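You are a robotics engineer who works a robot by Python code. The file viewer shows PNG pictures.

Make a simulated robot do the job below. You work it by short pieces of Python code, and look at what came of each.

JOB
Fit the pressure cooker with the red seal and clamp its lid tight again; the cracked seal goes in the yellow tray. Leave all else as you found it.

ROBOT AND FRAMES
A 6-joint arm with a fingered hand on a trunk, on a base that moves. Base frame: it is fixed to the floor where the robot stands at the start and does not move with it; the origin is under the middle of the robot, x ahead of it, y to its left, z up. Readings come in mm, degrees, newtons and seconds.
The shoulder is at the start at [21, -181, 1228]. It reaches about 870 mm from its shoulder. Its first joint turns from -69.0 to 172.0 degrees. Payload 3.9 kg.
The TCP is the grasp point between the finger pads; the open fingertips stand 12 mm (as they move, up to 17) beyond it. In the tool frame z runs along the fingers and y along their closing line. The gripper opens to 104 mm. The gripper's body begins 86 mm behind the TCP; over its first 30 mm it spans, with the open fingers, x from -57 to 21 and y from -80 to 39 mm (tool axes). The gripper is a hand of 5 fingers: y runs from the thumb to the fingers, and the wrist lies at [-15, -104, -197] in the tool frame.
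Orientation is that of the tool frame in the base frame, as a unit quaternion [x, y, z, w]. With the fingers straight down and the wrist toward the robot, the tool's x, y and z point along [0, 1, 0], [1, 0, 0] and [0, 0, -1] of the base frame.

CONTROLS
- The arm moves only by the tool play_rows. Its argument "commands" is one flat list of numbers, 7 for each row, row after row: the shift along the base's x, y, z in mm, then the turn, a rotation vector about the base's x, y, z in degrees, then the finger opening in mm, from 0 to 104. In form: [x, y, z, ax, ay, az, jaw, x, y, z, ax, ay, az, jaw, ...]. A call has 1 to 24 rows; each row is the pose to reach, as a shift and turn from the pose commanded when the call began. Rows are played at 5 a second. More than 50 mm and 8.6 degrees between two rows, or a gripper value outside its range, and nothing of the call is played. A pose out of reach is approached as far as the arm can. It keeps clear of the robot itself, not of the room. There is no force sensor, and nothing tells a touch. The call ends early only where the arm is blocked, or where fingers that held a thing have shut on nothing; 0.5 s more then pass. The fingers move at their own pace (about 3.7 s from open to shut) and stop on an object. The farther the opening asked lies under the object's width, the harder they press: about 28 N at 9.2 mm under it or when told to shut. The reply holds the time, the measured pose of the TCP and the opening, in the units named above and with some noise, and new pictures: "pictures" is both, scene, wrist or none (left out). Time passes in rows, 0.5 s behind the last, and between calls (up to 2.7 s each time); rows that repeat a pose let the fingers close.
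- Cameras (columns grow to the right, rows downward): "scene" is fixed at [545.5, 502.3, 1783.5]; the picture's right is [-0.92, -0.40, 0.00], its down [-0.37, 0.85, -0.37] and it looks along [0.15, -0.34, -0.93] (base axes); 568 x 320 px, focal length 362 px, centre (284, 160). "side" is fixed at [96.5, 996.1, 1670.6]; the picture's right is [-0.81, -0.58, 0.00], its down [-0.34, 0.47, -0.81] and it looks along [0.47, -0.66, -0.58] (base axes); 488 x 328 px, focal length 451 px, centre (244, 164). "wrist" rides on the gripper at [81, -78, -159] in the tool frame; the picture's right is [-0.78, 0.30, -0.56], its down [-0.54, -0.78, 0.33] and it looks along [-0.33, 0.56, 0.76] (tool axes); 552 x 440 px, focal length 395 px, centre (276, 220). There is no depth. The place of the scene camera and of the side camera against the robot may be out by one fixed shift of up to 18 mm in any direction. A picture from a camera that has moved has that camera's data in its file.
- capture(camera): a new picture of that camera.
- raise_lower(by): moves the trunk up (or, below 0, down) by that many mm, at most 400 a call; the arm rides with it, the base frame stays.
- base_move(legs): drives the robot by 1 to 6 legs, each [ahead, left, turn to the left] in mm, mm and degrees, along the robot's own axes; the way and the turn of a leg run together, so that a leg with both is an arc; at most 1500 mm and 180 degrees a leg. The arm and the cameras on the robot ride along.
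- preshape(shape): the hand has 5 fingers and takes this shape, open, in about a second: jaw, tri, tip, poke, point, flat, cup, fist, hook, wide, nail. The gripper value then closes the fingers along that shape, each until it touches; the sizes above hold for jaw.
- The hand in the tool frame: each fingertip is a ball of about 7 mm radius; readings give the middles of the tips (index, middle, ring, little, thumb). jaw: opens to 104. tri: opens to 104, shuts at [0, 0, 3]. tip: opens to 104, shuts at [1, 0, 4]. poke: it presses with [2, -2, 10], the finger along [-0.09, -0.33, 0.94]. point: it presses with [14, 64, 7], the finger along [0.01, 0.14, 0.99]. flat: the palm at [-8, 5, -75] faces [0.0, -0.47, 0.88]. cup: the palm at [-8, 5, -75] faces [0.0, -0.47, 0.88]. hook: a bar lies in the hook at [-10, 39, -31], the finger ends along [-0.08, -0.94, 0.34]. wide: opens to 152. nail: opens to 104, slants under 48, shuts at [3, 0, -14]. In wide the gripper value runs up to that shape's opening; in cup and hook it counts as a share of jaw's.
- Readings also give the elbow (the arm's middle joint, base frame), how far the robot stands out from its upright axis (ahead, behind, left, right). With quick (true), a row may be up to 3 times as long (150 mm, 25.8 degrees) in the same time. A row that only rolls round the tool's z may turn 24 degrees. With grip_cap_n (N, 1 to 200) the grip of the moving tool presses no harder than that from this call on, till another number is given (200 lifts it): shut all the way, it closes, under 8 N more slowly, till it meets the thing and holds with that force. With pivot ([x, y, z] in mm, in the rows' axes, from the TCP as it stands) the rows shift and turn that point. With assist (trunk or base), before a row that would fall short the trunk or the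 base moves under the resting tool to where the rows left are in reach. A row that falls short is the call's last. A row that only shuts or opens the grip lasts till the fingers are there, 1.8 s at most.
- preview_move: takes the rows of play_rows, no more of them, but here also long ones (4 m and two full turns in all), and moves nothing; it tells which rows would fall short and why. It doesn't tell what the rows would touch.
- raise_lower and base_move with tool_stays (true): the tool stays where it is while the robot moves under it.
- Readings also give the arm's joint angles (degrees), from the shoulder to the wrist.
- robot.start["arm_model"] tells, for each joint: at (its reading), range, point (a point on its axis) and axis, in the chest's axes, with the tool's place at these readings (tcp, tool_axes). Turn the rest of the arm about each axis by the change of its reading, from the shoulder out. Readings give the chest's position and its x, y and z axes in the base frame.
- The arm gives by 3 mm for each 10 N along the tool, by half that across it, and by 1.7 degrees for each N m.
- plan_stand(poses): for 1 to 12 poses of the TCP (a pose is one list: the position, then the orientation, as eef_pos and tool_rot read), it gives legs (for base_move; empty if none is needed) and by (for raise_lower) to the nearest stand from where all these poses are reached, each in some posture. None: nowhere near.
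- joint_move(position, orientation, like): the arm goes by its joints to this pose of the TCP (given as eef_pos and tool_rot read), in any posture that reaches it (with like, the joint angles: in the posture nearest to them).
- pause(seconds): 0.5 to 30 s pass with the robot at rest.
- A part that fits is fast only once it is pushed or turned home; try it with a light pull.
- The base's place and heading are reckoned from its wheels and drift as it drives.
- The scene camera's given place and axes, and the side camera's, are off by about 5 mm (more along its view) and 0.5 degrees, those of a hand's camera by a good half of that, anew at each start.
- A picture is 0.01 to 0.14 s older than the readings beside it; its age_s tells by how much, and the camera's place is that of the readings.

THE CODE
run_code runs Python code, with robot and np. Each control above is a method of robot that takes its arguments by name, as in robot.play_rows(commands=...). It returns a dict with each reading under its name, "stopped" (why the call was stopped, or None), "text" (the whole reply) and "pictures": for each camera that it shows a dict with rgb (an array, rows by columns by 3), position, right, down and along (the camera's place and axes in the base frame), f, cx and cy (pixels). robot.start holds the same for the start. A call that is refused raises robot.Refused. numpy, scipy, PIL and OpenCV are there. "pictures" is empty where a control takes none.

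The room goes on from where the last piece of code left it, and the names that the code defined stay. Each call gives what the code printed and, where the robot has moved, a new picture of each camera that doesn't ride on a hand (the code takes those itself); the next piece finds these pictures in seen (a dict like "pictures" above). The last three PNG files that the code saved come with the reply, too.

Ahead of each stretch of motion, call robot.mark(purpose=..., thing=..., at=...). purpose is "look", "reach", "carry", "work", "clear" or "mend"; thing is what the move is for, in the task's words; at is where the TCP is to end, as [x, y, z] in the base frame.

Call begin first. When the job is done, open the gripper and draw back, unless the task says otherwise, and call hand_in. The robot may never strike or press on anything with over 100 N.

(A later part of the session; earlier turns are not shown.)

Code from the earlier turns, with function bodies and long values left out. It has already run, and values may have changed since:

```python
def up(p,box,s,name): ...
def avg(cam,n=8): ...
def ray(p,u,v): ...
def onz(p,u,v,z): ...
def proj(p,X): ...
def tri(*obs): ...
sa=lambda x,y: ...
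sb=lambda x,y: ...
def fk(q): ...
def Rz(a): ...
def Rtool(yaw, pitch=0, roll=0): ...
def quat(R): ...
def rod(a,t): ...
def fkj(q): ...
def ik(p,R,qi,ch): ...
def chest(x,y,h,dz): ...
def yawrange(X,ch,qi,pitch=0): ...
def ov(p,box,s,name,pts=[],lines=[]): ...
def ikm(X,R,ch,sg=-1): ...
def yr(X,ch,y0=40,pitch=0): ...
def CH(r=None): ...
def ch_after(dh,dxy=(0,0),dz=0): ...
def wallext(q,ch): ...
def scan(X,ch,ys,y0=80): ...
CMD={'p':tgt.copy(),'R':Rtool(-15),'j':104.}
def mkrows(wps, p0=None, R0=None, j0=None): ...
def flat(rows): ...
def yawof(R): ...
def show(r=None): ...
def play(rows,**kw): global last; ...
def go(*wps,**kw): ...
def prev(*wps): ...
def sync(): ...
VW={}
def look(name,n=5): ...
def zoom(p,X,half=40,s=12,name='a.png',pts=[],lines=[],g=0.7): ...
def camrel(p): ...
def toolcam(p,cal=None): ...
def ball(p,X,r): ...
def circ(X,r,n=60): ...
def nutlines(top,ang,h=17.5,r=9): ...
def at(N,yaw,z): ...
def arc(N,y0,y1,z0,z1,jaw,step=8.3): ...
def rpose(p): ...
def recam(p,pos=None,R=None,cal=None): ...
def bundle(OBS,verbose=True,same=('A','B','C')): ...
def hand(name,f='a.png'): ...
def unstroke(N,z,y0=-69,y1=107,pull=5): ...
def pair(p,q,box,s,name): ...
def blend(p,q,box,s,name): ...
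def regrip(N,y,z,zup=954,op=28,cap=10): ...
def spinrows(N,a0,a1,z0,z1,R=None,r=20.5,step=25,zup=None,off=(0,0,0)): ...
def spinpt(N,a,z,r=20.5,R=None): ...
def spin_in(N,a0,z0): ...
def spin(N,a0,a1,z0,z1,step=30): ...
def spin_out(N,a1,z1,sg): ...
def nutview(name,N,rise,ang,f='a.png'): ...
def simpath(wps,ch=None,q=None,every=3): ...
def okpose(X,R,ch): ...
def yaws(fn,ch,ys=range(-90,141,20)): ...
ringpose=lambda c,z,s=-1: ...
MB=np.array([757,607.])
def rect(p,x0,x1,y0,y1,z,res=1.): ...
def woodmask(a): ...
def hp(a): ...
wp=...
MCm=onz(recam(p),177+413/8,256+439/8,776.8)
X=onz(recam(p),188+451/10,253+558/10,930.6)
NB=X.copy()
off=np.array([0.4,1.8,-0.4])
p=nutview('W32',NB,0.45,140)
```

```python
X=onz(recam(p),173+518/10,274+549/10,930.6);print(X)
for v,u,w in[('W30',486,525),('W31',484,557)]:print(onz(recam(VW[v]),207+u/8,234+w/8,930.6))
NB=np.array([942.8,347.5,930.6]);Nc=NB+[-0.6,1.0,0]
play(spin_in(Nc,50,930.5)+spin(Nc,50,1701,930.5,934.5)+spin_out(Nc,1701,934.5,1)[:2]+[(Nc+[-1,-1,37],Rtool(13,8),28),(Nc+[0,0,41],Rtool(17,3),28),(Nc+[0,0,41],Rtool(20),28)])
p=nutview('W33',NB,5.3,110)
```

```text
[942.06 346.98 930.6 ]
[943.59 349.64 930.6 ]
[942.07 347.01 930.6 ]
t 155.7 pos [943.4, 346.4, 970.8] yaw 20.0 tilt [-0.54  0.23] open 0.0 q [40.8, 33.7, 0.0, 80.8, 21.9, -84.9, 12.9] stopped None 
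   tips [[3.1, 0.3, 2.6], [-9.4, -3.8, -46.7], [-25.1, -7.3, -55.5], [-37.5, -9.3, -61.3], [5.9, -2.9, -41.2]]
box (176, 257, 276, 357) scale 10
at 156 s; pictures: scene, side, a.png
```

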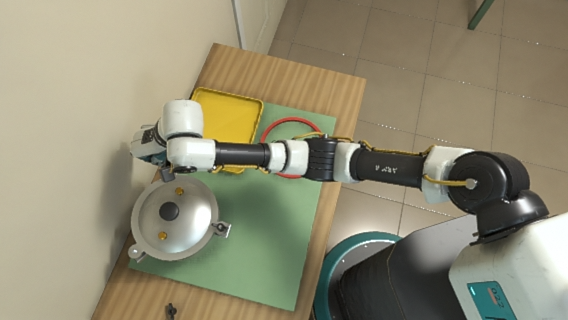

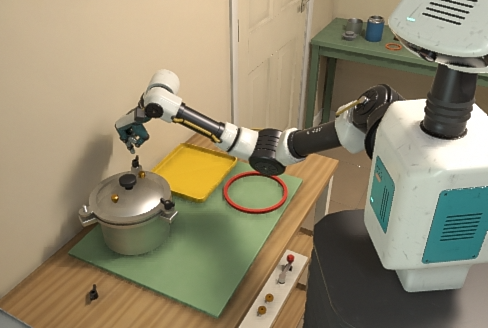

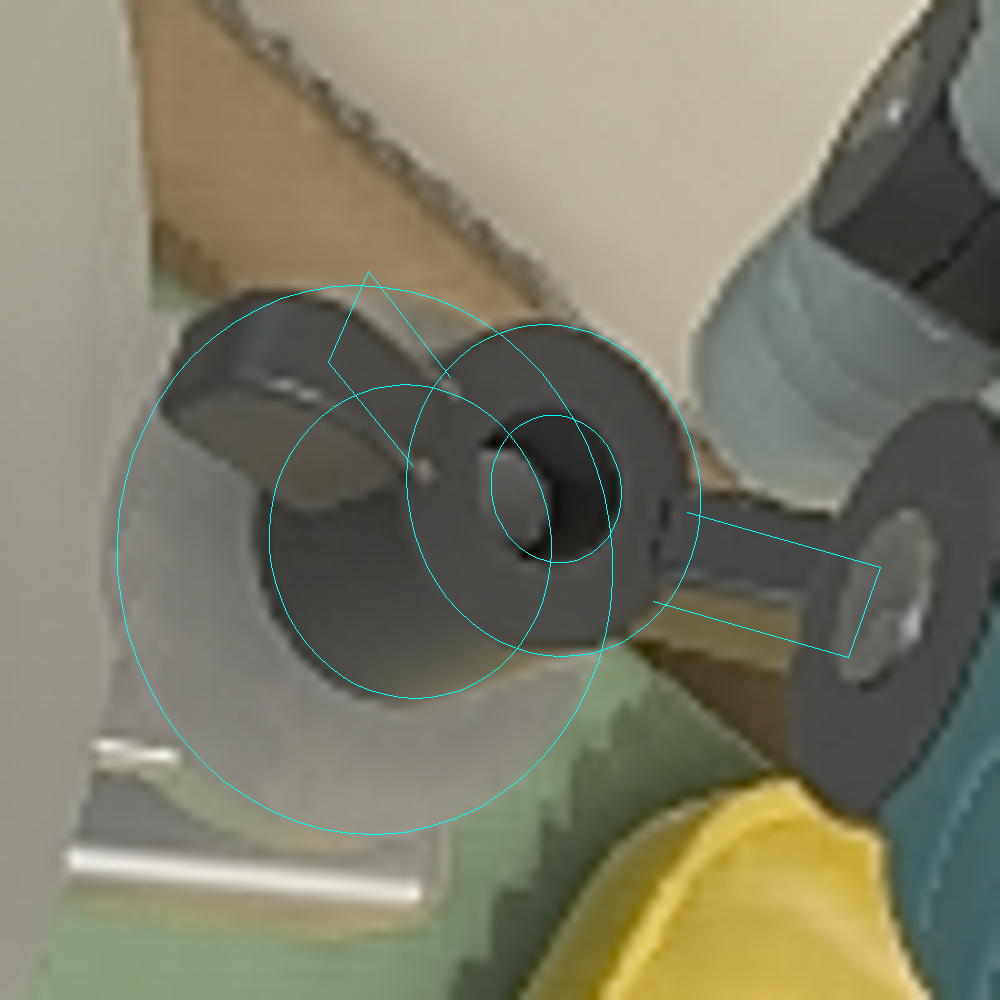

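```python
robot.mark(purpose='reach',thing='right far wing nut',at=[943,348,933])
last=robot.preshape(shape='tri');CMD['j']=104
off=np.array([-0.8,1.5,0]);NO=np.array([0,-2.2,0])
go((at(NB,25,950)+off,25,32,2.5),(at(NB,25,932.7)+off,None,28,6),(None,None,0),grip_cap_n=10)
robot.mark(purpose='carry',thing='right far wing nut',at=[757,607,774])
go((CMD['p']+[0,0,8],None,0,4))
hand('W34');
```

```text
t 161.4 pos [944.7, 347.9, 934.8] yaw 25.1 tilt [-0.54  0.21] open 10.6 q [38.2, 33.7, 0.0, 78.1, 25.2, -79.2, 7.8] stopped None 
   tips [[9.0, 7.9, 3.6], [-8.5, 8.9, 2.9], [-24.9, -6.7, -60.7], [-36.8, -7.8, -65.4], [-0.1, -17.1, 2.7]]
t 162.5 pos [943.0, 347.5, 940.7] yaw 25.1 tilt [-0.54  0.21] open 10.1 q [38.6, 33.9, 0.0, 78.6, 25.3, -80.2, 7.9] stopped None 
   tips [[9.0, 7.9, 3.6], [-9.1, 8.8, 4.8], [-25.1, -5.3, -65.0], [-37.3, -6.0, -71.7], [0.2, -17.5, 3.0]]
box (207, 234, 327, 354) scale 8
at 162 s; pictures: scene, side, a.png
```

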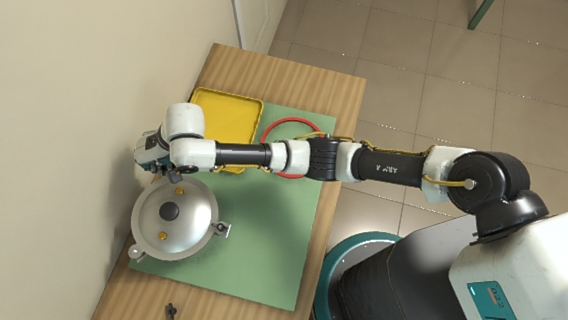

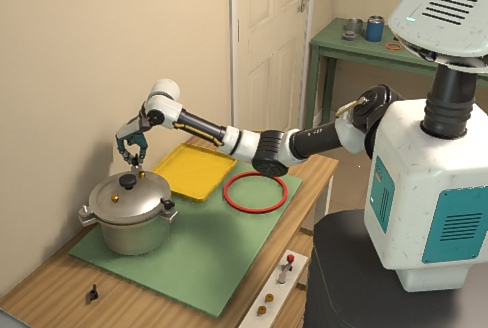

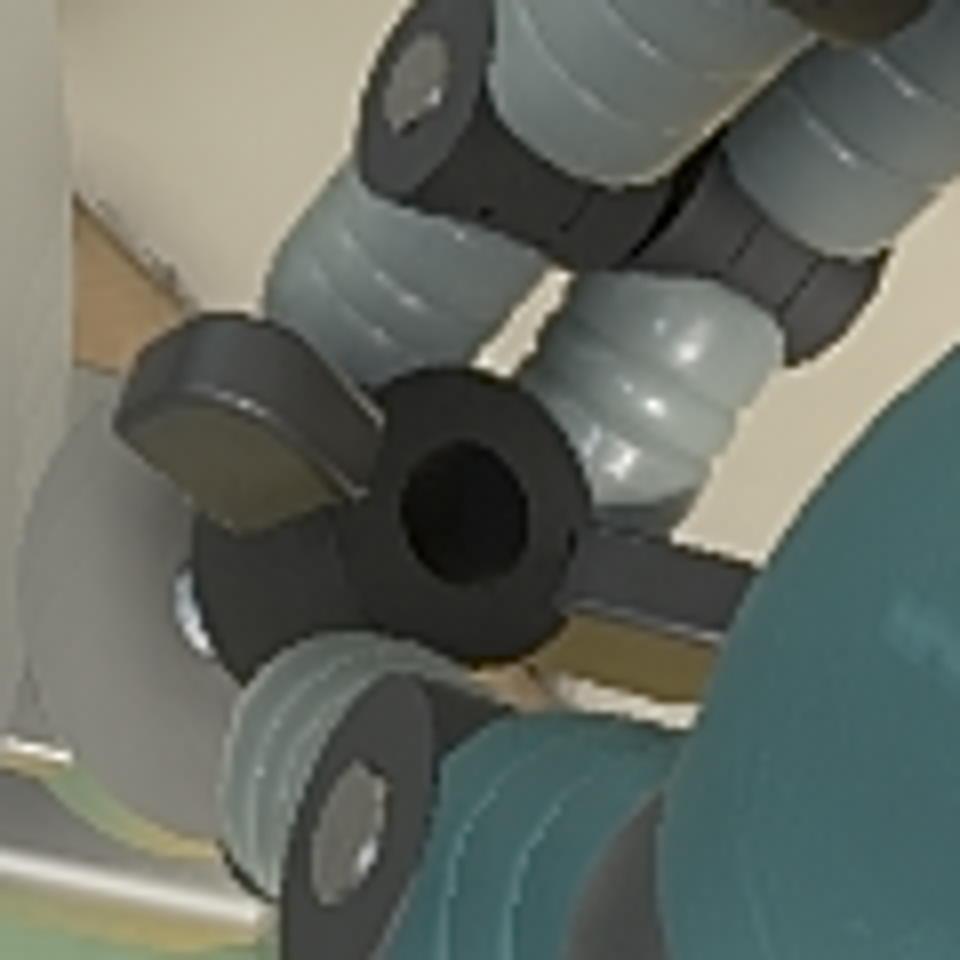

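```python
P0=CMD['p'].copy()
wp=[(P0+[0,0,12],None,0,6),(P0+[-3,5,45],None,0,17),([910,400,998],30,None,35),([800,555,992],45,None,40),([760,603,930],50,None,40),(at(MB,50,800),None,None,35),(at(MB,50,782),None,None,10),(at(MB,50,772.5),None,None,5)]
prev(*wp)
go(*wp)
hand('W35','b.png')
robot.mark(purpose='clear',thing='right far wing nut',at=[757,607,815])
go((None,None,28),(CMD['p']+[0,0,42],None,None,14))
p=look('W36');zoom(recam(p),[757,607,777],50,8,'c.png',lines=nutlines([757,607,776.3],140))
NA=np.array([752,420,930.6])
wp=[([752,600,930],55,None,40),([745,520,975],70,None,35),([752,420,975],85,None,30),([752,420,955],88,None,12)]
prev(*wp);simpath(wp+[([752,420,927],None,None),(None,135,None)],every=4);
```

```text
every row is in reach
fingertips at the last pose, as now bent (base frame): [[757.0, 619.0, 769.0], [770.0, 607.0, 769.0], [775.0, 587.0, 838.0], [784.0, 578.0, 843.0], [747.0, 593.0, 770.0]]
t 167.3 pos [758.9, 607.5, 774.1] yaw 50.1 tilt [-0.28  0.22] open 11.6 q [30.7, -4.6, 0.0, 72.3, 1.4, -64.0, -8.6] stopped None 
   tips [[7.6, 8.9, 4.4], [-9.1, 8.8, 4.8], [-24.7, -4.2, -66.5], [-37.3, -6.0, -71.7], [0.7, -16.8, 1.6]]
box (207, 234, 327, 354) scale 8
t 169.2 pos [759.5, 607.0, 814.8] yaw 50.1 tilt [-0.51 -0.06] open 30.4 q [31.9, -4.9, 0.0, 78.1, 1.0, -71.3, -8.3] stopped None 
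   tips [[9.3, 20.9, 3.7], [-8.4, 20.8, 4.0], [-24.6, -7.1, -55.4], [-35.6, -8.5, -61.5], [0.0, -21.8, 2.5]]
box (176, 258, 276, 358) scale 8
every row is in reach
fingertips at the last pose, as now bent (base frame): [[744.0, 439.0, 951.0], [761.0, 439.0, 951.0], [777.0, 411.0, 1010.0], [788.0, 408.0, 1017.0], [751.0, 396.0, 952.0]]
[756. 606. 853.] 52 [ 33.  -5.   0.  83.   2. -77. -10.] 0 18 elbow [445. 366. 961.]
[747. 547. 960.] 65 [  36.    6.    0.  102.   21. -100.  -16.] 0 15 elbow [494. 328. 972.]
[750. 445. 975.] 81 [ 28.  34.   0. 111.  57. -98. -18.] 0 17 elbow [546. 177. 994.]
[752. 420. 927.] 88 [ 22.  38.   0. 108.  64. -91. -28.] 0 24 elbow [536. 138. 995.]
[752. 420. 927.] 119 [  33.   34.    0.   93.   73. -109.  -59.] 0 6 elbow [ 561.  189. 1009.]
[752. 420. 927.] 127 [  37.   32.    0.   89.   73. -114.  -66.] 0 1 elbow [ 566.  206. 1013.]
[752. 420. 927.] 135 [  39.   30.    0.   85.   72. -120.  -74.] 0 -5 elbow [ 570.  224. 1017.]
at 169 s; pictures: scene, side, b.png, c.png
```

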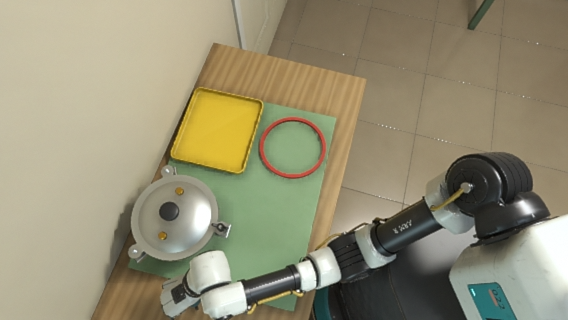

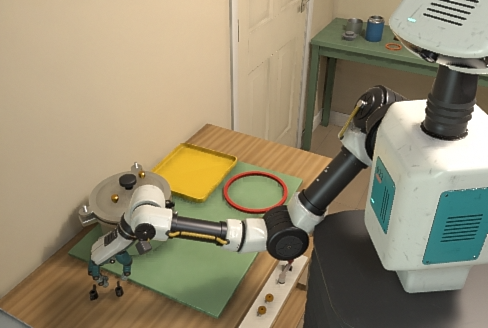

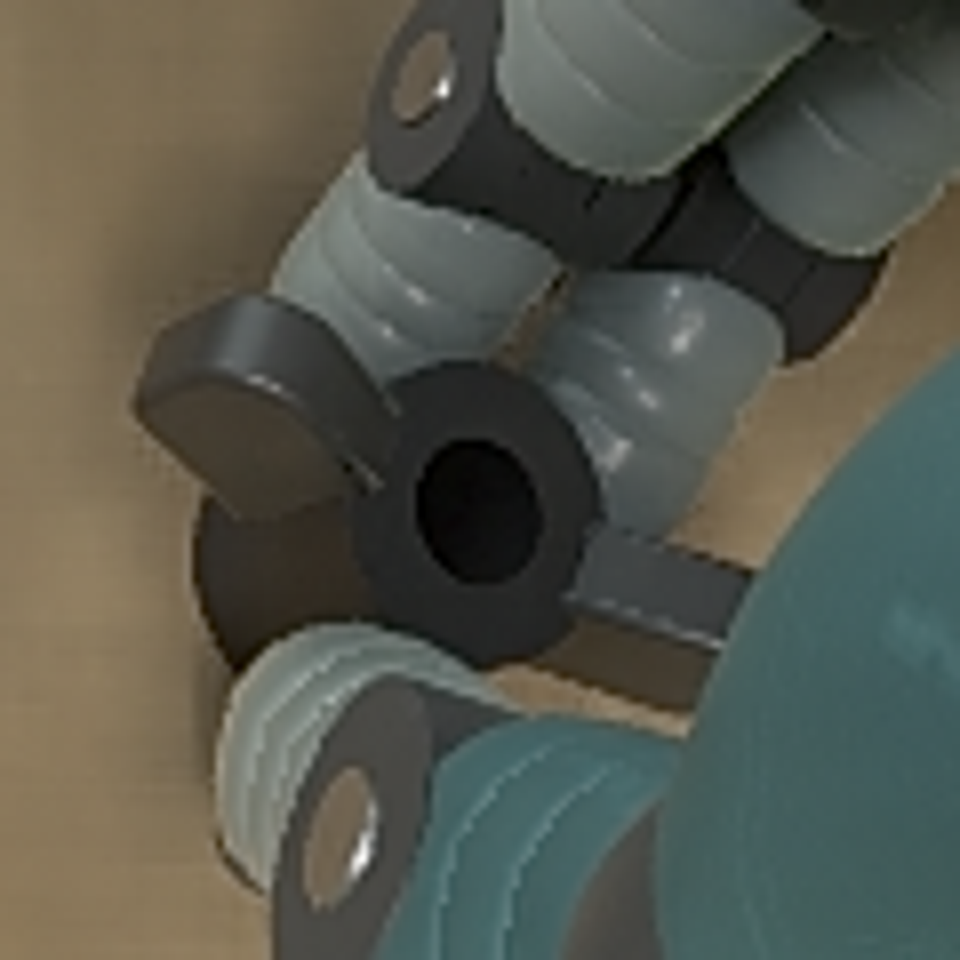

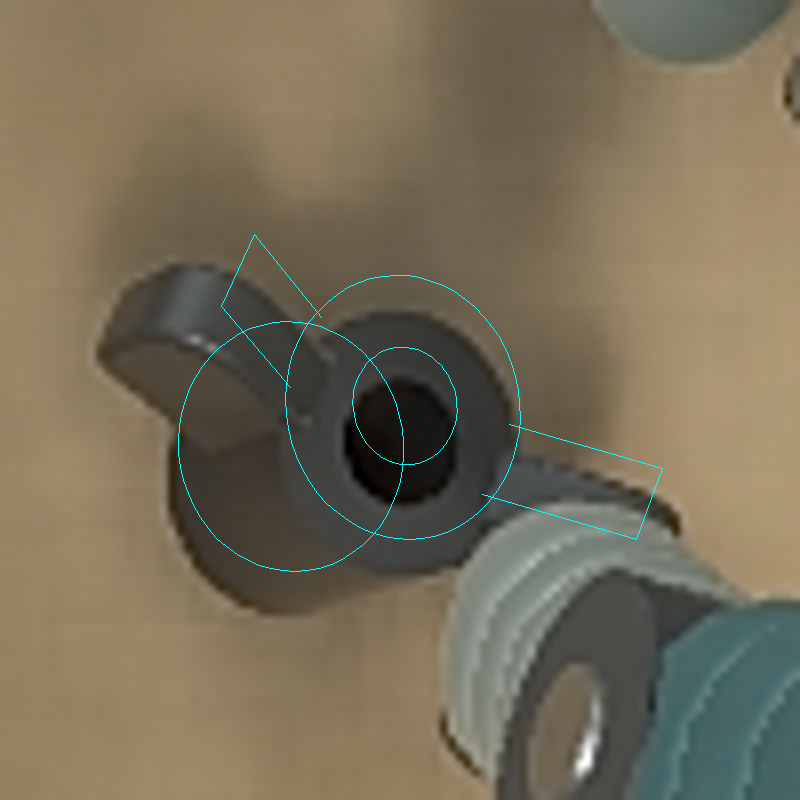

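```python
MBm=onz(recam(p),176+401/8,258+441/8,776.8);print('nut B at',MBm)
robot.mark(purpose='reach',thing='near wing nut',at=[752,420,928])
go(*wp)
p=nutview('W37',NA,0,9);up(p,None,2,'b.png')
```

```text
nut B at [756.02 604.75 776.8 ]
t 171.9 pos [751.1, 416.9, 955.7] yaw 87.9 tilt [-0.58 -0.33] open 30.4 q [24.6, 40.3, 0.0, 110.3, 66.5, -94.2, -24.1] stopped None 
   tips [[9.3, 20.9, 3.7], [-8.4, 20.8, 4.0], [-24.6, -7.1, -55.4], [-35.6, -8.5, -61.5], [0.0, -21.8, 2.5]]
box (195, 249, 295, 349) scale 10
at 172 s; pictures: scene, side, a.png, b.png
```

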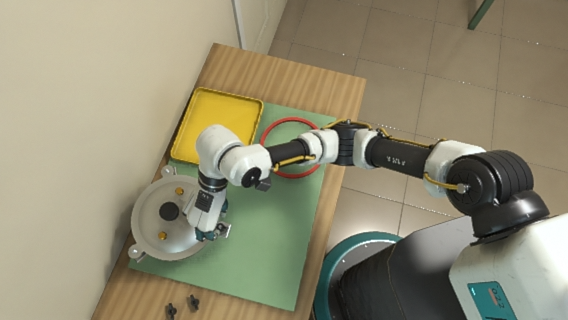

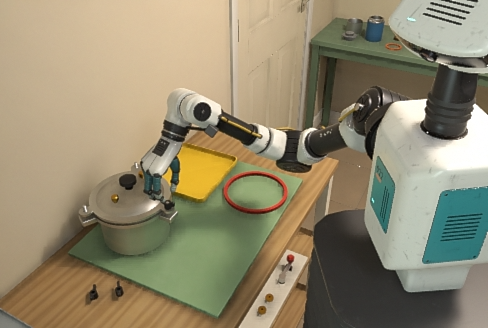

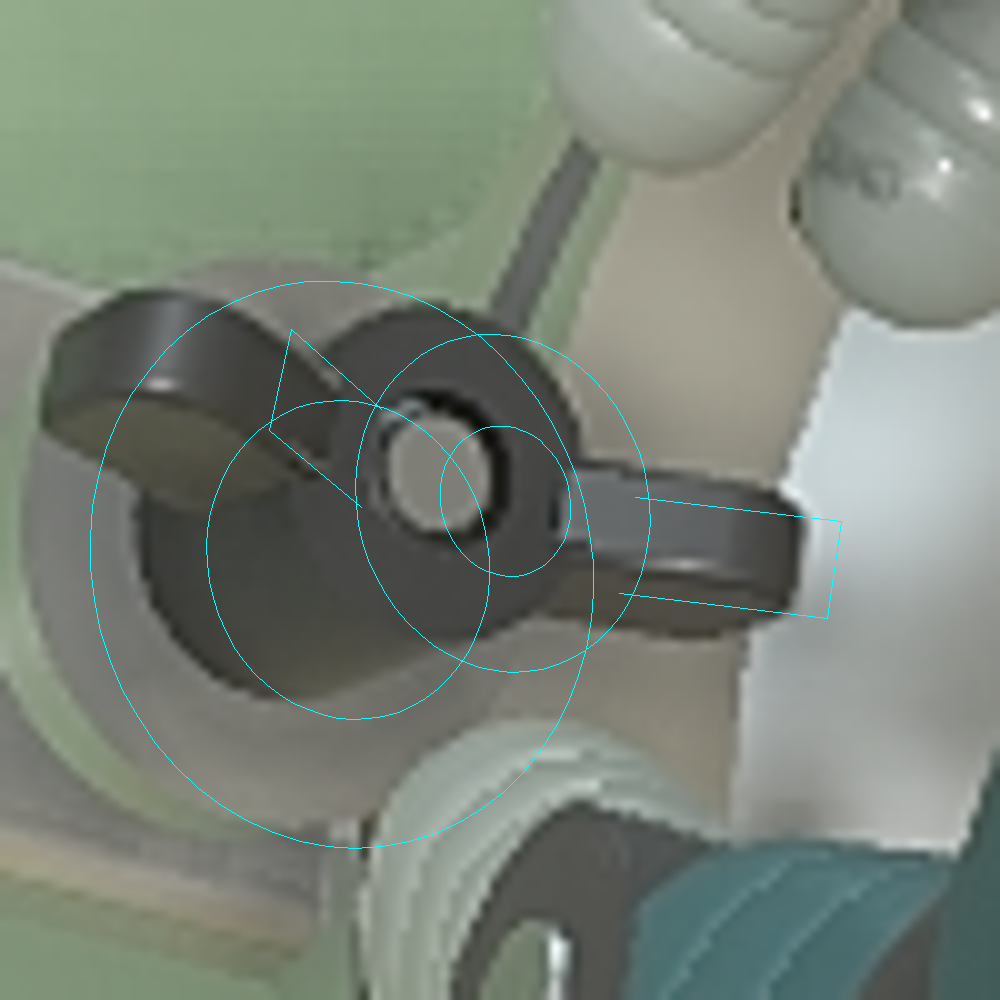

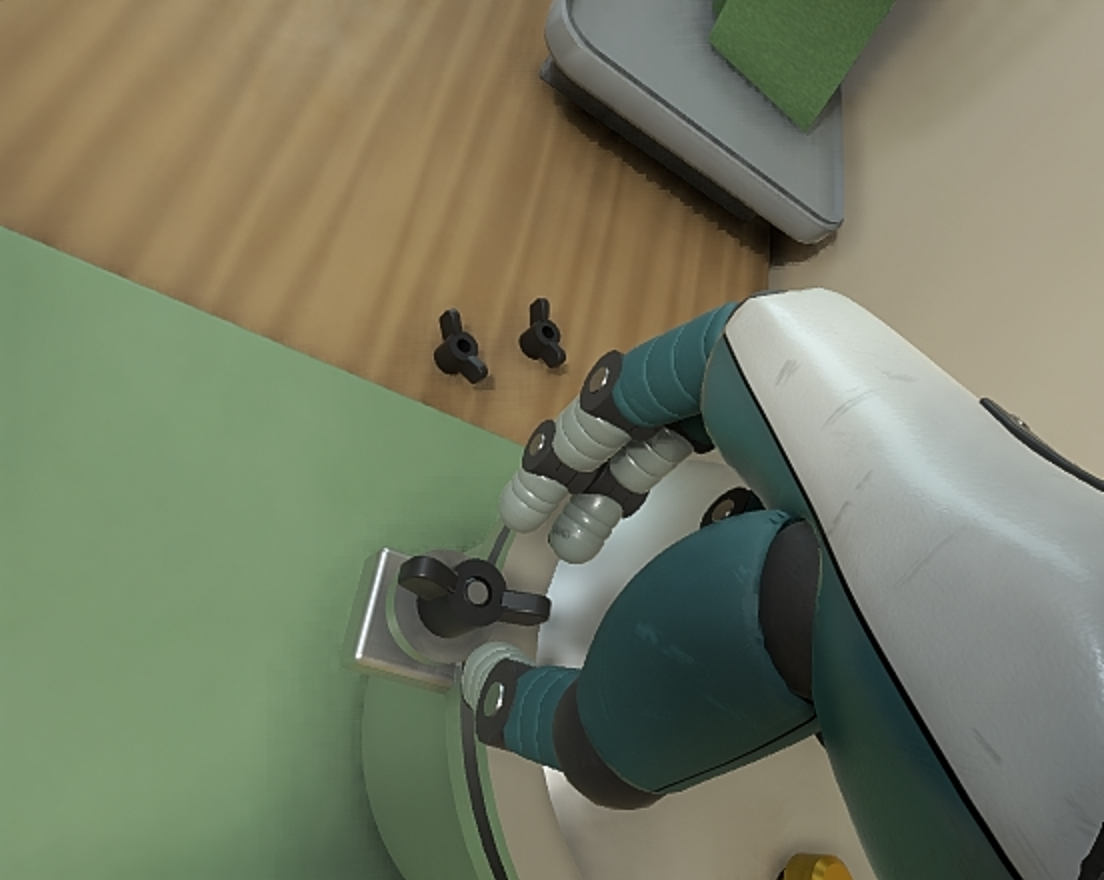

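```python
NA=onz(recam(p),195+439/10,249+472/10,930.6);print(NA)
print(tri((recam(p),464/2,346/2),(recam(VW['W36']),176+401/8,258+441/8)),tri((recam(p),547/2,331/2),(recam(VW['W28']),177+413/8,256+439/8)))
off=np.array([0.3,2.5,0]);NO=np.array([-0.5,-2.2,0])
go((at(NA+off,88,940),88,None,15),(at(NA+off,88,926.8),None,None,7),(None,None,0),grip_cap_n=20)
hand('W38','b.png')
robot.mark(purpose='work',thing='near wing nut',at=NA.tolist())
rows=arc(NA+off,88,124,926.8,927,0);print(robot.preview_move(commands=flat(rows))['text'])
play(rows)
hand('W39');
```

```text
[747.99 419.85 930.6 ]
(array([755.8, 604.7, 776.9]), [np.float64(0.1), np.float64(0.1)]) (array([798.3, 647.5, 778.3]), [np.float64(1.1), np.float64(1.1)])
t 175.0 pos [747.8, 422.5, 928.2] yaw 87.9 tilt [-0.58 -0.22] open 9.9 q [22.1, 37.3, 0.0, 109.5, 63.1, -92.6, -26.4] stopped None 
   tips [[9.1, 7.1, 2.6], [-8.3, 10.1, 3.7], [-25.0, -7.1, -59.6], [-35.6, -7.8, -66.2], [0.8, -14.3, 2.1]]
box (207, 234, 327, 354) scale 8
every row is in reach
fingertips at the last pose, as now bent (base frame): [[735.0, 423.0, 924.0], [749.0, 435.0, 923.0], [771.0, 431.0, 987.0], [781.0, 436.0, 993.0], [754.0, 409.0, 925.0]]
t 176.5 pos [747.5, 423.9, 928.0] yaw 124.0 tilt [-0.22 -0.07] open 7.4 q [34.7, 32.0, 0.0, 93.2, 73.2, -112.6, -61.1] stopped None 
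   tips [[9.1, 8.2, 3.9], [-9.1, 6.0, 2.9], [-25.0, -3.3, -65.5], [-37.2, -5.5, -69.9], [8.2, -13.9, 1.9]]
box (207, 234, 327, 354) scale 8
at 177 s; pictures: scene, side, b.png, a.png
```

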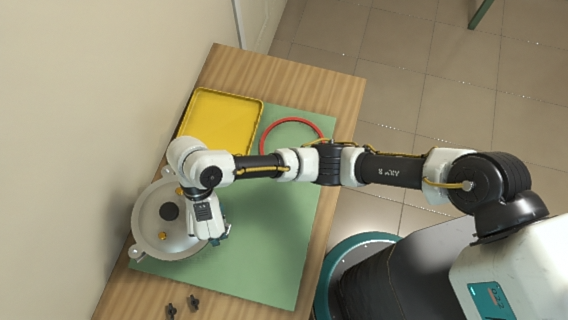

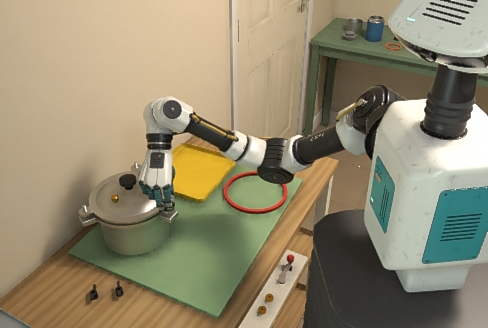

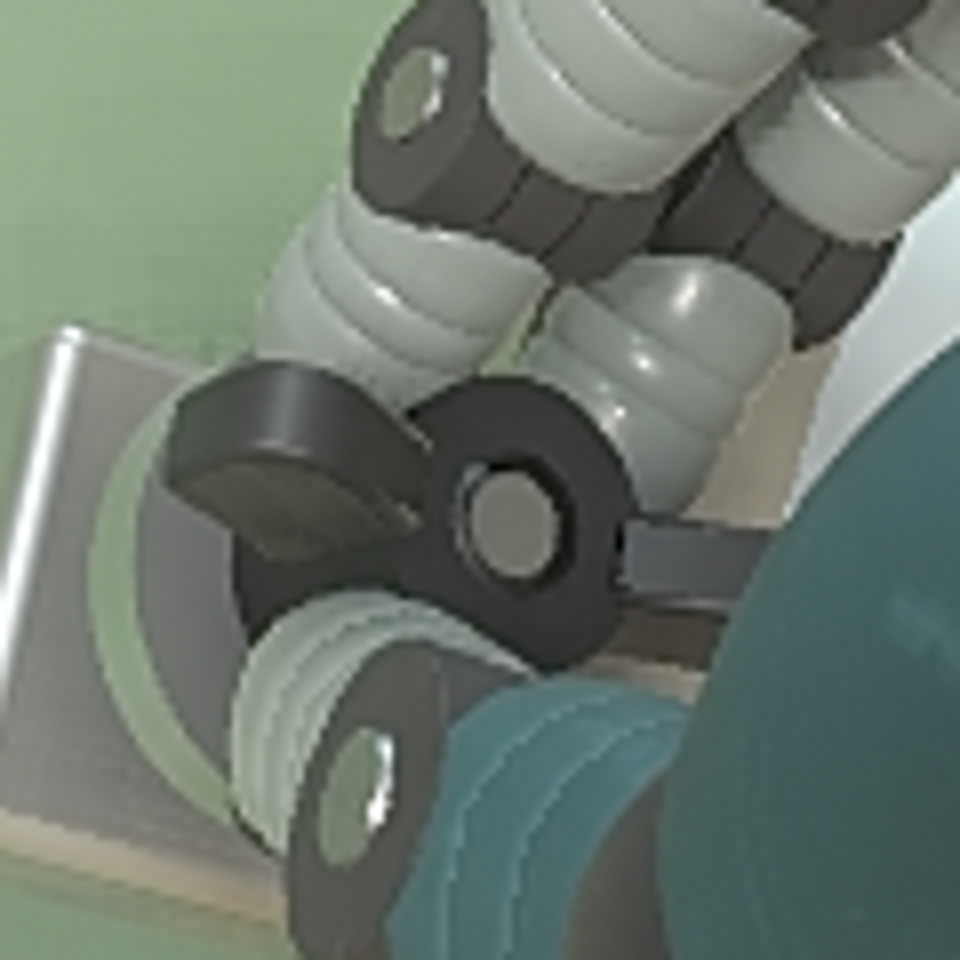

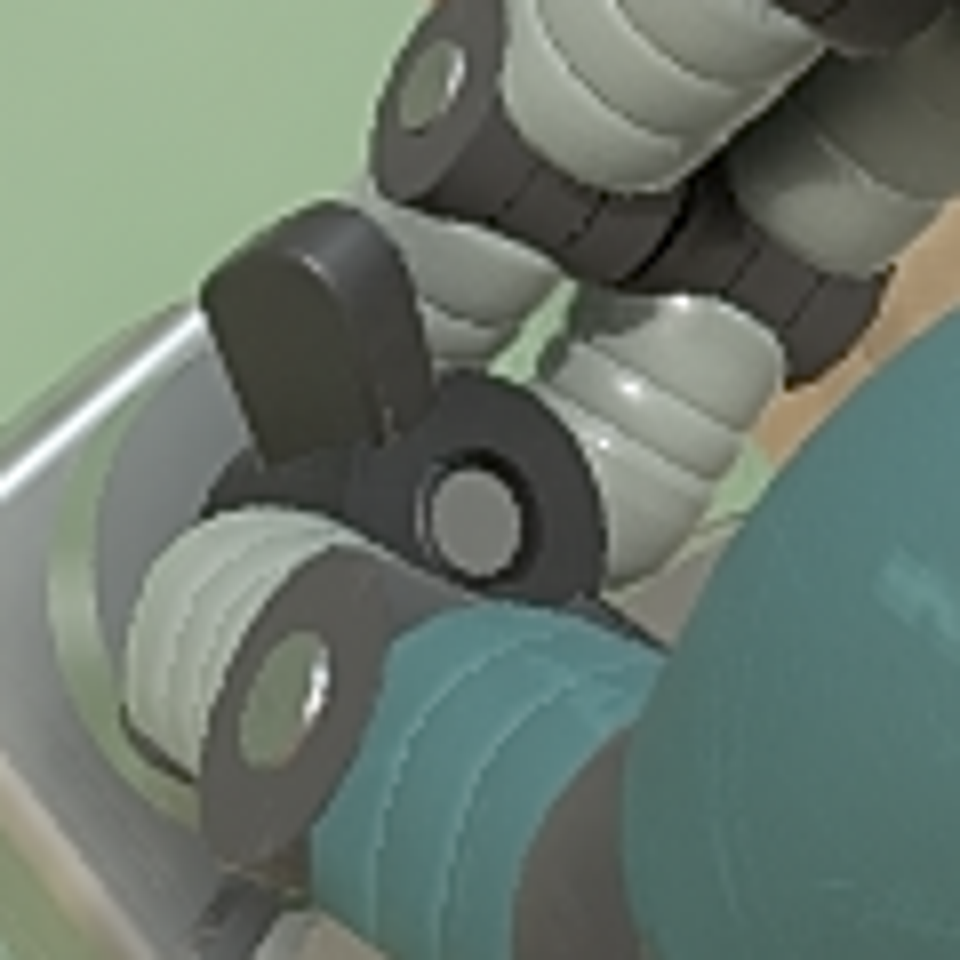

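```python
p=VW['W39'];X=onz(recam(p),207+474/8,234+522/8,930.6);print(X);zoom(recam(p),X,50,10,'a.png',lines=nutlines(X,9))
for dz in(60,115):
    print(dz);simpath([(None,160,None)],ch=ch_after(0,(0,0),dz),every=1)
for dh,dz in((6,115),(0,115)):
    print(dh,dz);scan(np.array([748,420,928.]),ch_after(dh,(0,0),dz),[-80,-70,-60,-40,-20,0,20,40,60,80,100,120,140,150,160])
```

```text
[748.63 420.54 930.6 ]
box (216, 249, 316, 349) scale 10
60
[747. 424. 927.] 131 [  34.   28.    0.   84.   67. -112.  -76.] 0 3 elbow [ 551.  219. 1053.]
[747. 424. 927.] 138 [  36.   26.    0.   80.   65. -117.  -84.] 0 -2 elbow [ 555.  234. 1058.]
[747. 424. 927.] 146 [  39.   24.    0.   77.   62. -121.  -91.] 0 -6 elbow [ 559.  250. 1063.]
[747. 424. 927.] 153 [  41.   22.    0.   73.   59. -125.  -98.] 0 -10 elbow [ 561.  266. 1069.]
[747. 424. 927.] 160 [  44.   20.    0.   69.   54. -129. -106.] 0 -14 elbow [ 563.  282. 1074.]
115
[747. 424. 927.] 131 [  32.   25.    0.   77.   61. -108.  -84.] 0 7 elbow [ 539.  227. 1097.]
[747. 424. 927.] 138 [  35.   23.    0.   73.   59. -112.  -92.] 0 3 elbow [ 545.  243. 1103.]
[747. 424. 927.] 146 [  38.   22.    0.   68.   56. -116.  -99.] 0 -1 elbow [ 549.  259. 1110.]
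[747. 424. 927.] 153 [  40.   20.    0.   64.   52. -119. -107.] 0 -4 elbow [ 553.  274. 1117.]
[747. 424. 927.] 160 [  43.   18.    0.   60.   48. -122. -115.] 0 -7 elbow [ 556.  290. 1124.]
6 115
   -80 [  29.84    4.44    0.     73.27  -30.29 -119.44  113.18] 0 -4 [769, 818, 899, 737]
   -70 [  26.73    3.89    0.     77.82  -33.14 -115.15  103.69] 0 0 [755, 795, 883, 730]
   -60 [  23.59    3.61    0.     82.45  -34.68 -110.61   94.61] 0 4 [741, 773, 866, 724]
   -40 [  17.39    4.21    0.     91.48  -33.57 -101.21   77.49] 0 14 [715, 734, 828, 720]
   -20 [ 11.61   6.81   0.    99.63 -26.86 -92.46  61.46] 0 23 [692, 707, 789, 726]
   0 [  6.49  12.04   0.   106.27 -14.94 -84.92  46.57] 0 30 [675, 696, 754, 740]
   20 [  2.2   20.02   0.   110.7    1.07 -77.97  32.76] 0 33 [666, 703, 727, 761]
   40 [ -0.71  29.64   0.   112.21  19.59 -70.83  18.26] 0 32 [667, 728, 712, 786]
   60 [ -1.03  38.27   0.   110.54  39.56 -65.64  -0.44] 0 33 [684, 766, 709, 812]
   80 [  2.58  42.97   0.   105.61  58.51 -67.34 -23.97] 0 38 [721, 812, 720, 837]
   100 [  9.82  42.63   0.    97.73  70.76 -77.73 -47.72] 0 37 [770, 860, 743, 857]
   120 [ 18.78  38.81   0.    88.27  73.96 -92.9  -68.67] 0 22 [815, 903, 776, 870]
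   140 [  27.64   33.54    0.     78.51   69.84 -108.22  -88.24] 0 7 [851, 937, 814, 873]
   150 [  31.72   30.63    0.     73.66   65.41 -114.99  -98.31] 0 0 [865, 949, 833, 872]
   160 [  35.37   27.72    0.     69.07   59.64 -120.86 -108.87] 0 -6 [875, 958, 853, 868]
0 115
   -80 [  34.04   -2.27    0.     66.53  -36.47 -115.21  111.34] 0 0 [773, 818, 899, 737]
   -70 [  30.76   -2.91    0.     71.5   -39.38 -110.83  101.57] 0 4 [759, 795, 883, 730]
   -60 [  27.51   -3.31    0.     76.49  -40.96 -106.16   92.1 ] 0 9 [746, 773, 866, 724]
   -40 [ 21.37  -3.11   0.    86.02 -39.83 -96.61  73.81] 0 18 [721, 734, 828, 720]
   -20 [ 16.06  -1.16   0.    94.52 -32.87 -88.21  55.95] 0 22 [702, 707, 789, 726]
   0 [ 11.88   3.08   0.   101.44 -20.47 -82.13  38.59] 0 26 [688, 696, 754, 740]
   20 [  8.99   9.72   0.   106.19  -3.82 -78.26  22.24] 0 33 [681, 703, 727, 761]
   40 [  7.68  17.89   0.   107.99  15.19 -75.55   6.31] 0 36 [684, 728, 712, 786]
   60 [  8.67  25.41   0.   106.37  34.51 -74.67 -11.46] 0 38 [701, 766, 709, 812]
   80 [ 12.63  29.85   0.   101.22  51.12 -78.43 -31.88] 0 37 [735, 812, 720, 837]
   100 [ 19.26  30.3    0.    93.03  61.36 -87.85 -52.87] 0 27 [780, 860, 743, 857]
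   120 [  27.27   27.73    0.     82.99   63.82 -100.55  -72.94] 0 14 [823, 903, 776, 870]
   140 [  35.45   23.5     0.     71.89   59.06 -112.91  -93.29] 0 2 [860, 937, 814, 873]
   150 [  39.33   21.07    0.     66.12   54.28 -118.06 -104.01] 0 -3 [874, 949, 833, 872]
   160 [  42.91   18.57    0.     60.43   48.13 -122.24 -115.25] 0 -7 [885, 958, 853, 868]
at 177 s; pictures: a.png
```

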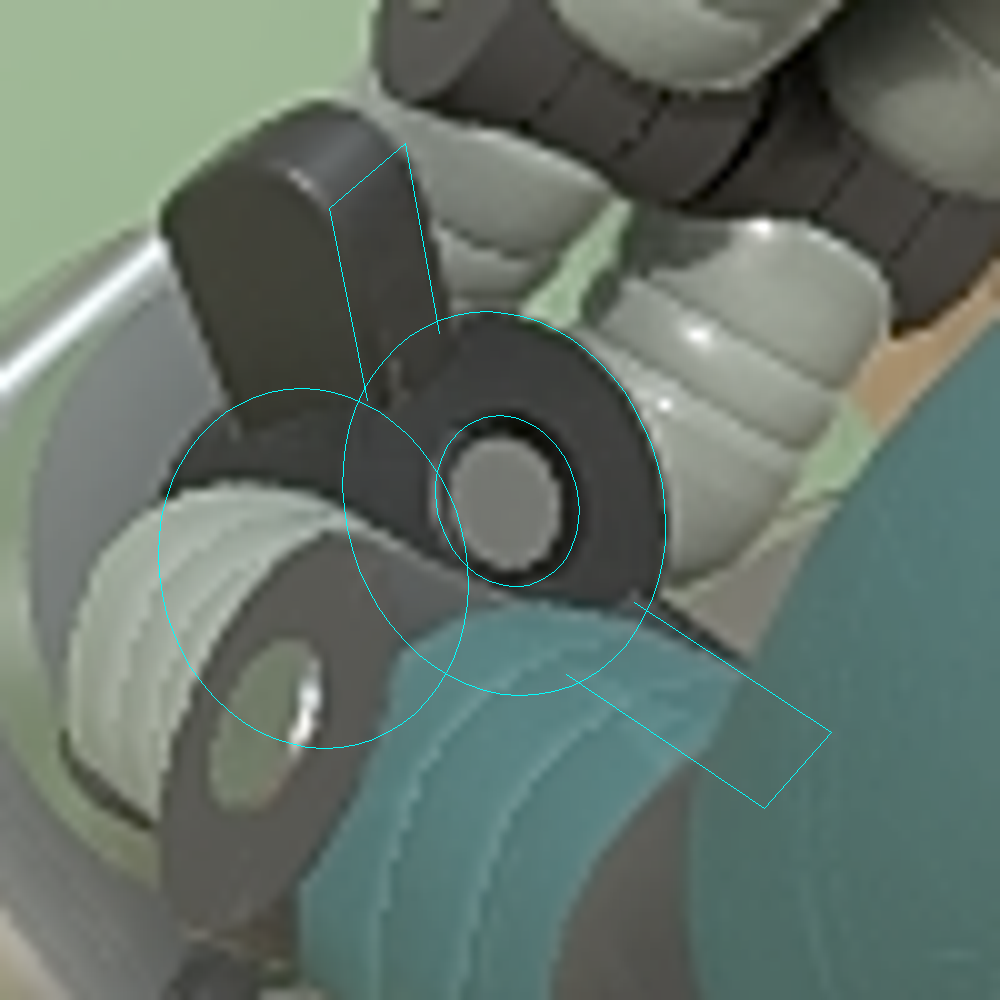

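```python
NA=np.array([748.3,420.2,930.6])
robot.mark(purpose='mend',thing='near wing nut',at=[748,420,928])
go((None,None,28),([748,422,956],118,None,14))
b4=np.array(last['eef_pos'])
last=robot.raise_lower(by=105,tool_stays=True);print(last['text']);print(np.array(last['eef_pos'])-b4)
prev((None,20,None,40,17),(None,-58,None,40,17),([748,420,927],-66,None,15),(None,40,None,40,17))
```

```text
t 178.4 pos [749.2, 420.2, 955.5] yaw 118.2 tilt [-0.22 -0.53] open 30.3 q [35.0, 34.6, 0.0, 97.3, 75.1, -111.2, -52.6] stopped None 
   tips [[9.0, 21.2, 3.8], [-9.5, 21.2, 4.1], [-25.0, -6.7, -56.5], [-36.0, -8.1, -61.6], [-0.3, -21.9, 3.4]]
time: 180.7
eef_pos: [748.9, 420.4, 955.4]
tool_rot: [-0.244, 0.97, -0.004, -0.003]
opening: 30.3
shape: tri
fingertips: [[9.0, 21.2, 3.8], [-9.5, 21.2, 4.1], [-25.0, -6.7, -56.5], [-36.0, -8.1, -61.6], [-0.3, -21.9, 3.4]]
joint angles: [28.0, 27.9, 0.0, 85.7, 64.0, -103.6, -67.2]
elbow: [536.3, 200.3, 1088.6]
trunk travel left (down, up): [-438.0, 19.0]
robot x, y, heading: [182.4, 338.6, 40.8]
stands out: [548.0, 301.0, 284.0, 465.0]
chest position: [163.0, 319.2, 1334.0]
chest axes: [[0.7578, 0.6525, -0.0027], [-0.6524, 0.7578, 0.0031], [0.0041, -0.0006, 1.0]]
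[-0.3  0.2 -0.1]
would fall short: row 12, 13, 14 (row 12: joint 5 at its end (1 is at the shoulder); short by 5.0 mm and 159.0 degrees; another posture of the arm reaches the last pose; with assist the robot looks for a place from which the rows are in reach)
fingertips at the last pose, as now bent (base frame): [[759.0, 439.0, 923.0], [770.0, 425.0, 922.0], [759.0, 395.0, 982.0], [766.0, 386.0, 988.0], [731.0, 404.0, 924.0]]
at 181 s; pictures: scene, side
```

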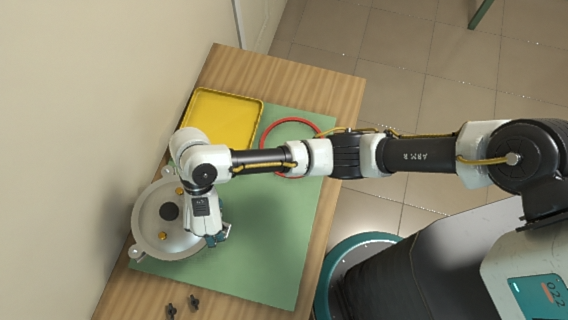

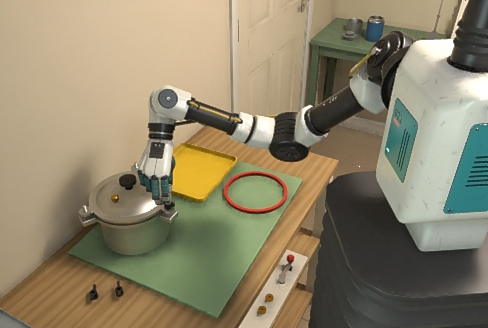

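```python
simpath([(None,20,None,40,17),(None,-55,None,40,17),([748,420,927],-66,None,15),(None,40,None,40,17)],every=3)
go((None,20,None,40,17),(None,-55,None,40,17))
p=nutview('W40',NA,0,9)
prev(([748,420,927],-66,None,15),(None,40,None,40,17))
```

```text
[748. 422. 956.] 102 [ 22.  30.   0.  94.  62. -93. -51.] 0 22 elbow [ 517.  170. 1080.]
[748. 422. 956.] 53 [ 10.  23.   0. 109.  28. -81.  -3.] 0 34 elbow [ 455.  166. 1040.]
[748. 422. 956.] 5 [ 13.   4.   0. 104. -17. -87.  32.] 0 27 elbow [ 402.  261. 1020.]
[748. 422. 956.] -40 [  23.   -4.    0.   87.  -41. -101.   71.] 0 14 elbow [ 414.  328. 1043.]
[748. 420. 927.] -66 [  30.   -3.    0.   71.  -40. -109.   98.] 0 6 elbow [ 439.  347. 1062.]
[748. 420. 927.] -21 [ 16.  -2.   0.  92. -33. -89.  56.] 0 21 elbow [ 394.  295. 1026.]
[748. 420. 927.] 25 [  9.  11.   0. 105.   0. -78.  18.] 0 34 elbow [ 408.  214. 1018.]
[748. 420. 927.] 40 [  8.  17.   0. 106.  15. -77.   5.] 0 38 elbow [ 427.  185. 1025.]
t 183.4 pos [748.3, 420.7, 956.6] yaw -54.7 tilt [0.4  0.25] open 30.3 q [27.2, -3.8, 0.0, 80.8, -42.4, -107.5, 84.1] stopped None 
   tips [[9.0, 21.2, 3.8], [-9.5, 21.2, 4.1], [-25.0, -6.7, -56.5], [-36.0, -8.1, -61.6], [-0.3, -21.9, 3.4]]
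box (191, 253, 291, 353) scale 10
every row is in reach
fingertips at the last pose, as now bent (base frame): [[759.0, 439.0, 923.0], [770.0, 425.0, 922.0], [759.0, 395.0, 982.0], [766.0, 386.0, 988.0], [731.0, 404.0, 924.0]]
at 183 s; pictures: scene, side, a.png
```

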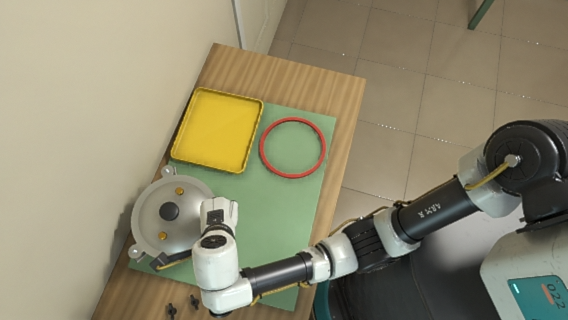

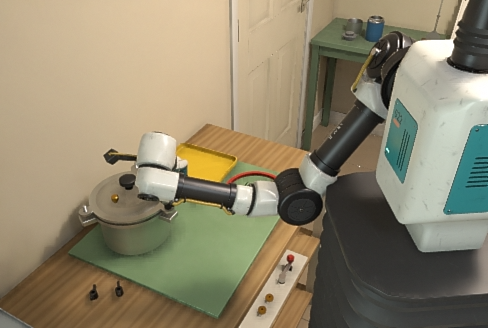

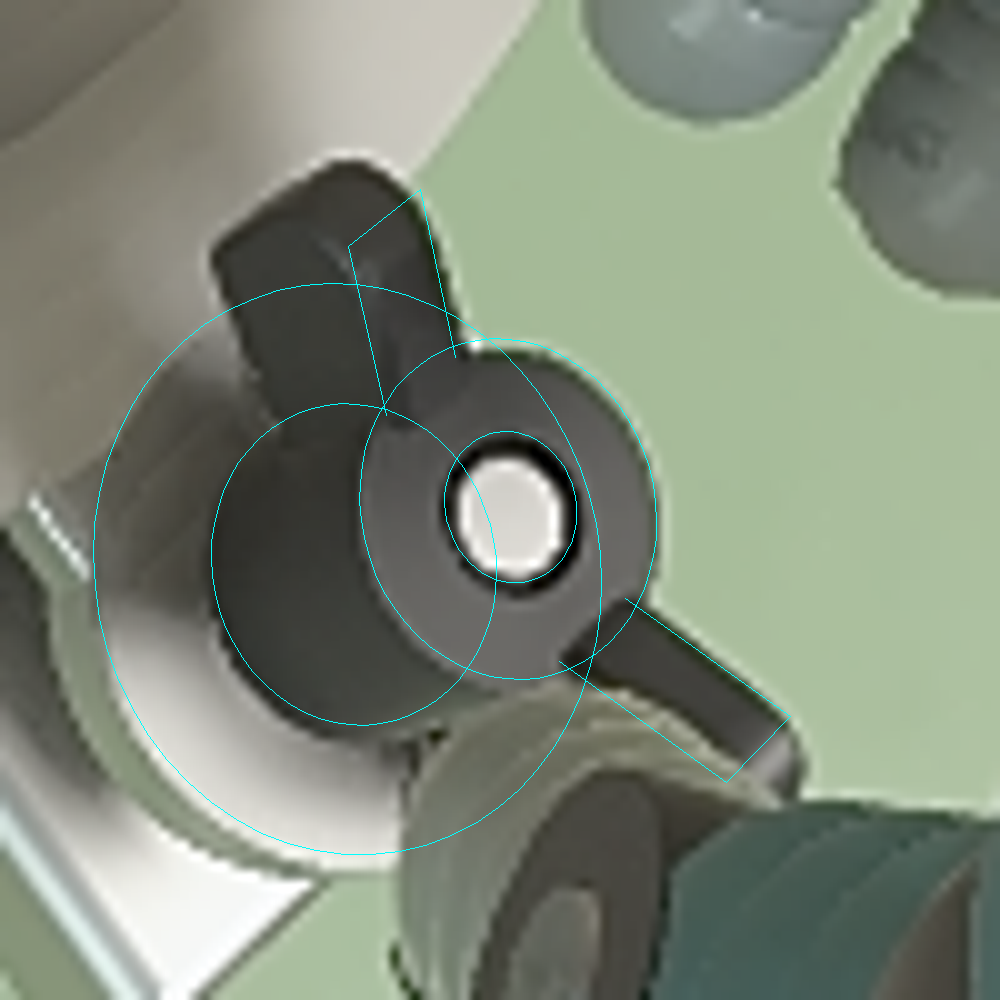

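```python
NA=np.array([747.9,420.6,930.6]);off=np.array([-0.3,1.4,0]);NO=np.array([1.5,-2.4,0])
robot.mark(purpose='work',thing='near wing nut',at=NA.tolist())
go((at(NA+off,-64,940),-64,None,15),(at(NA+off,-64,927),None,None,7),(None,None,0),grip_cap_n=24)
hand('W41','b.png')
play(arc(NA+off,-64,20,927,927.3,0))
hand('W42');
```

```text
t 186.3 pos [745.4, 417.9, 925.9] yaw -63.8 tilt [0.17 0.28] open 9.6 q [27.9, -3.4, 0.0, 74.0, -40.7, -108.4, 95.4] stopped None 
   tips [[8.9, 11.6, 3.8], [-9.8, 3.9, 2.0], [-25.0, -7.0, -59.8], [-36.0, -8.3, -66.8], [0.0, -14.0, 2.0]]
box (207, 234, 327, 354) scale 8
t 189.0 pos [751.9, 418.5, 928.1] yaw 20.1 tilt [-0.28  0.2 ] open 7.5 q [9.5, 9.6, 0.0, 104.8, -3.4, -79.7, 21.5] stopped None 
   tips [[8.5, 10.3, 4.6], [-8.9, 3.8, 3.1], [-24.9, -5.2, -66.5], [-36.9, -5.9, -71.2], [-5.5, -11.6, 1.1]]
box (207, 234, 327, 354) scale 8
at 189 s; pictures: scene, side, b.png, a.png
```

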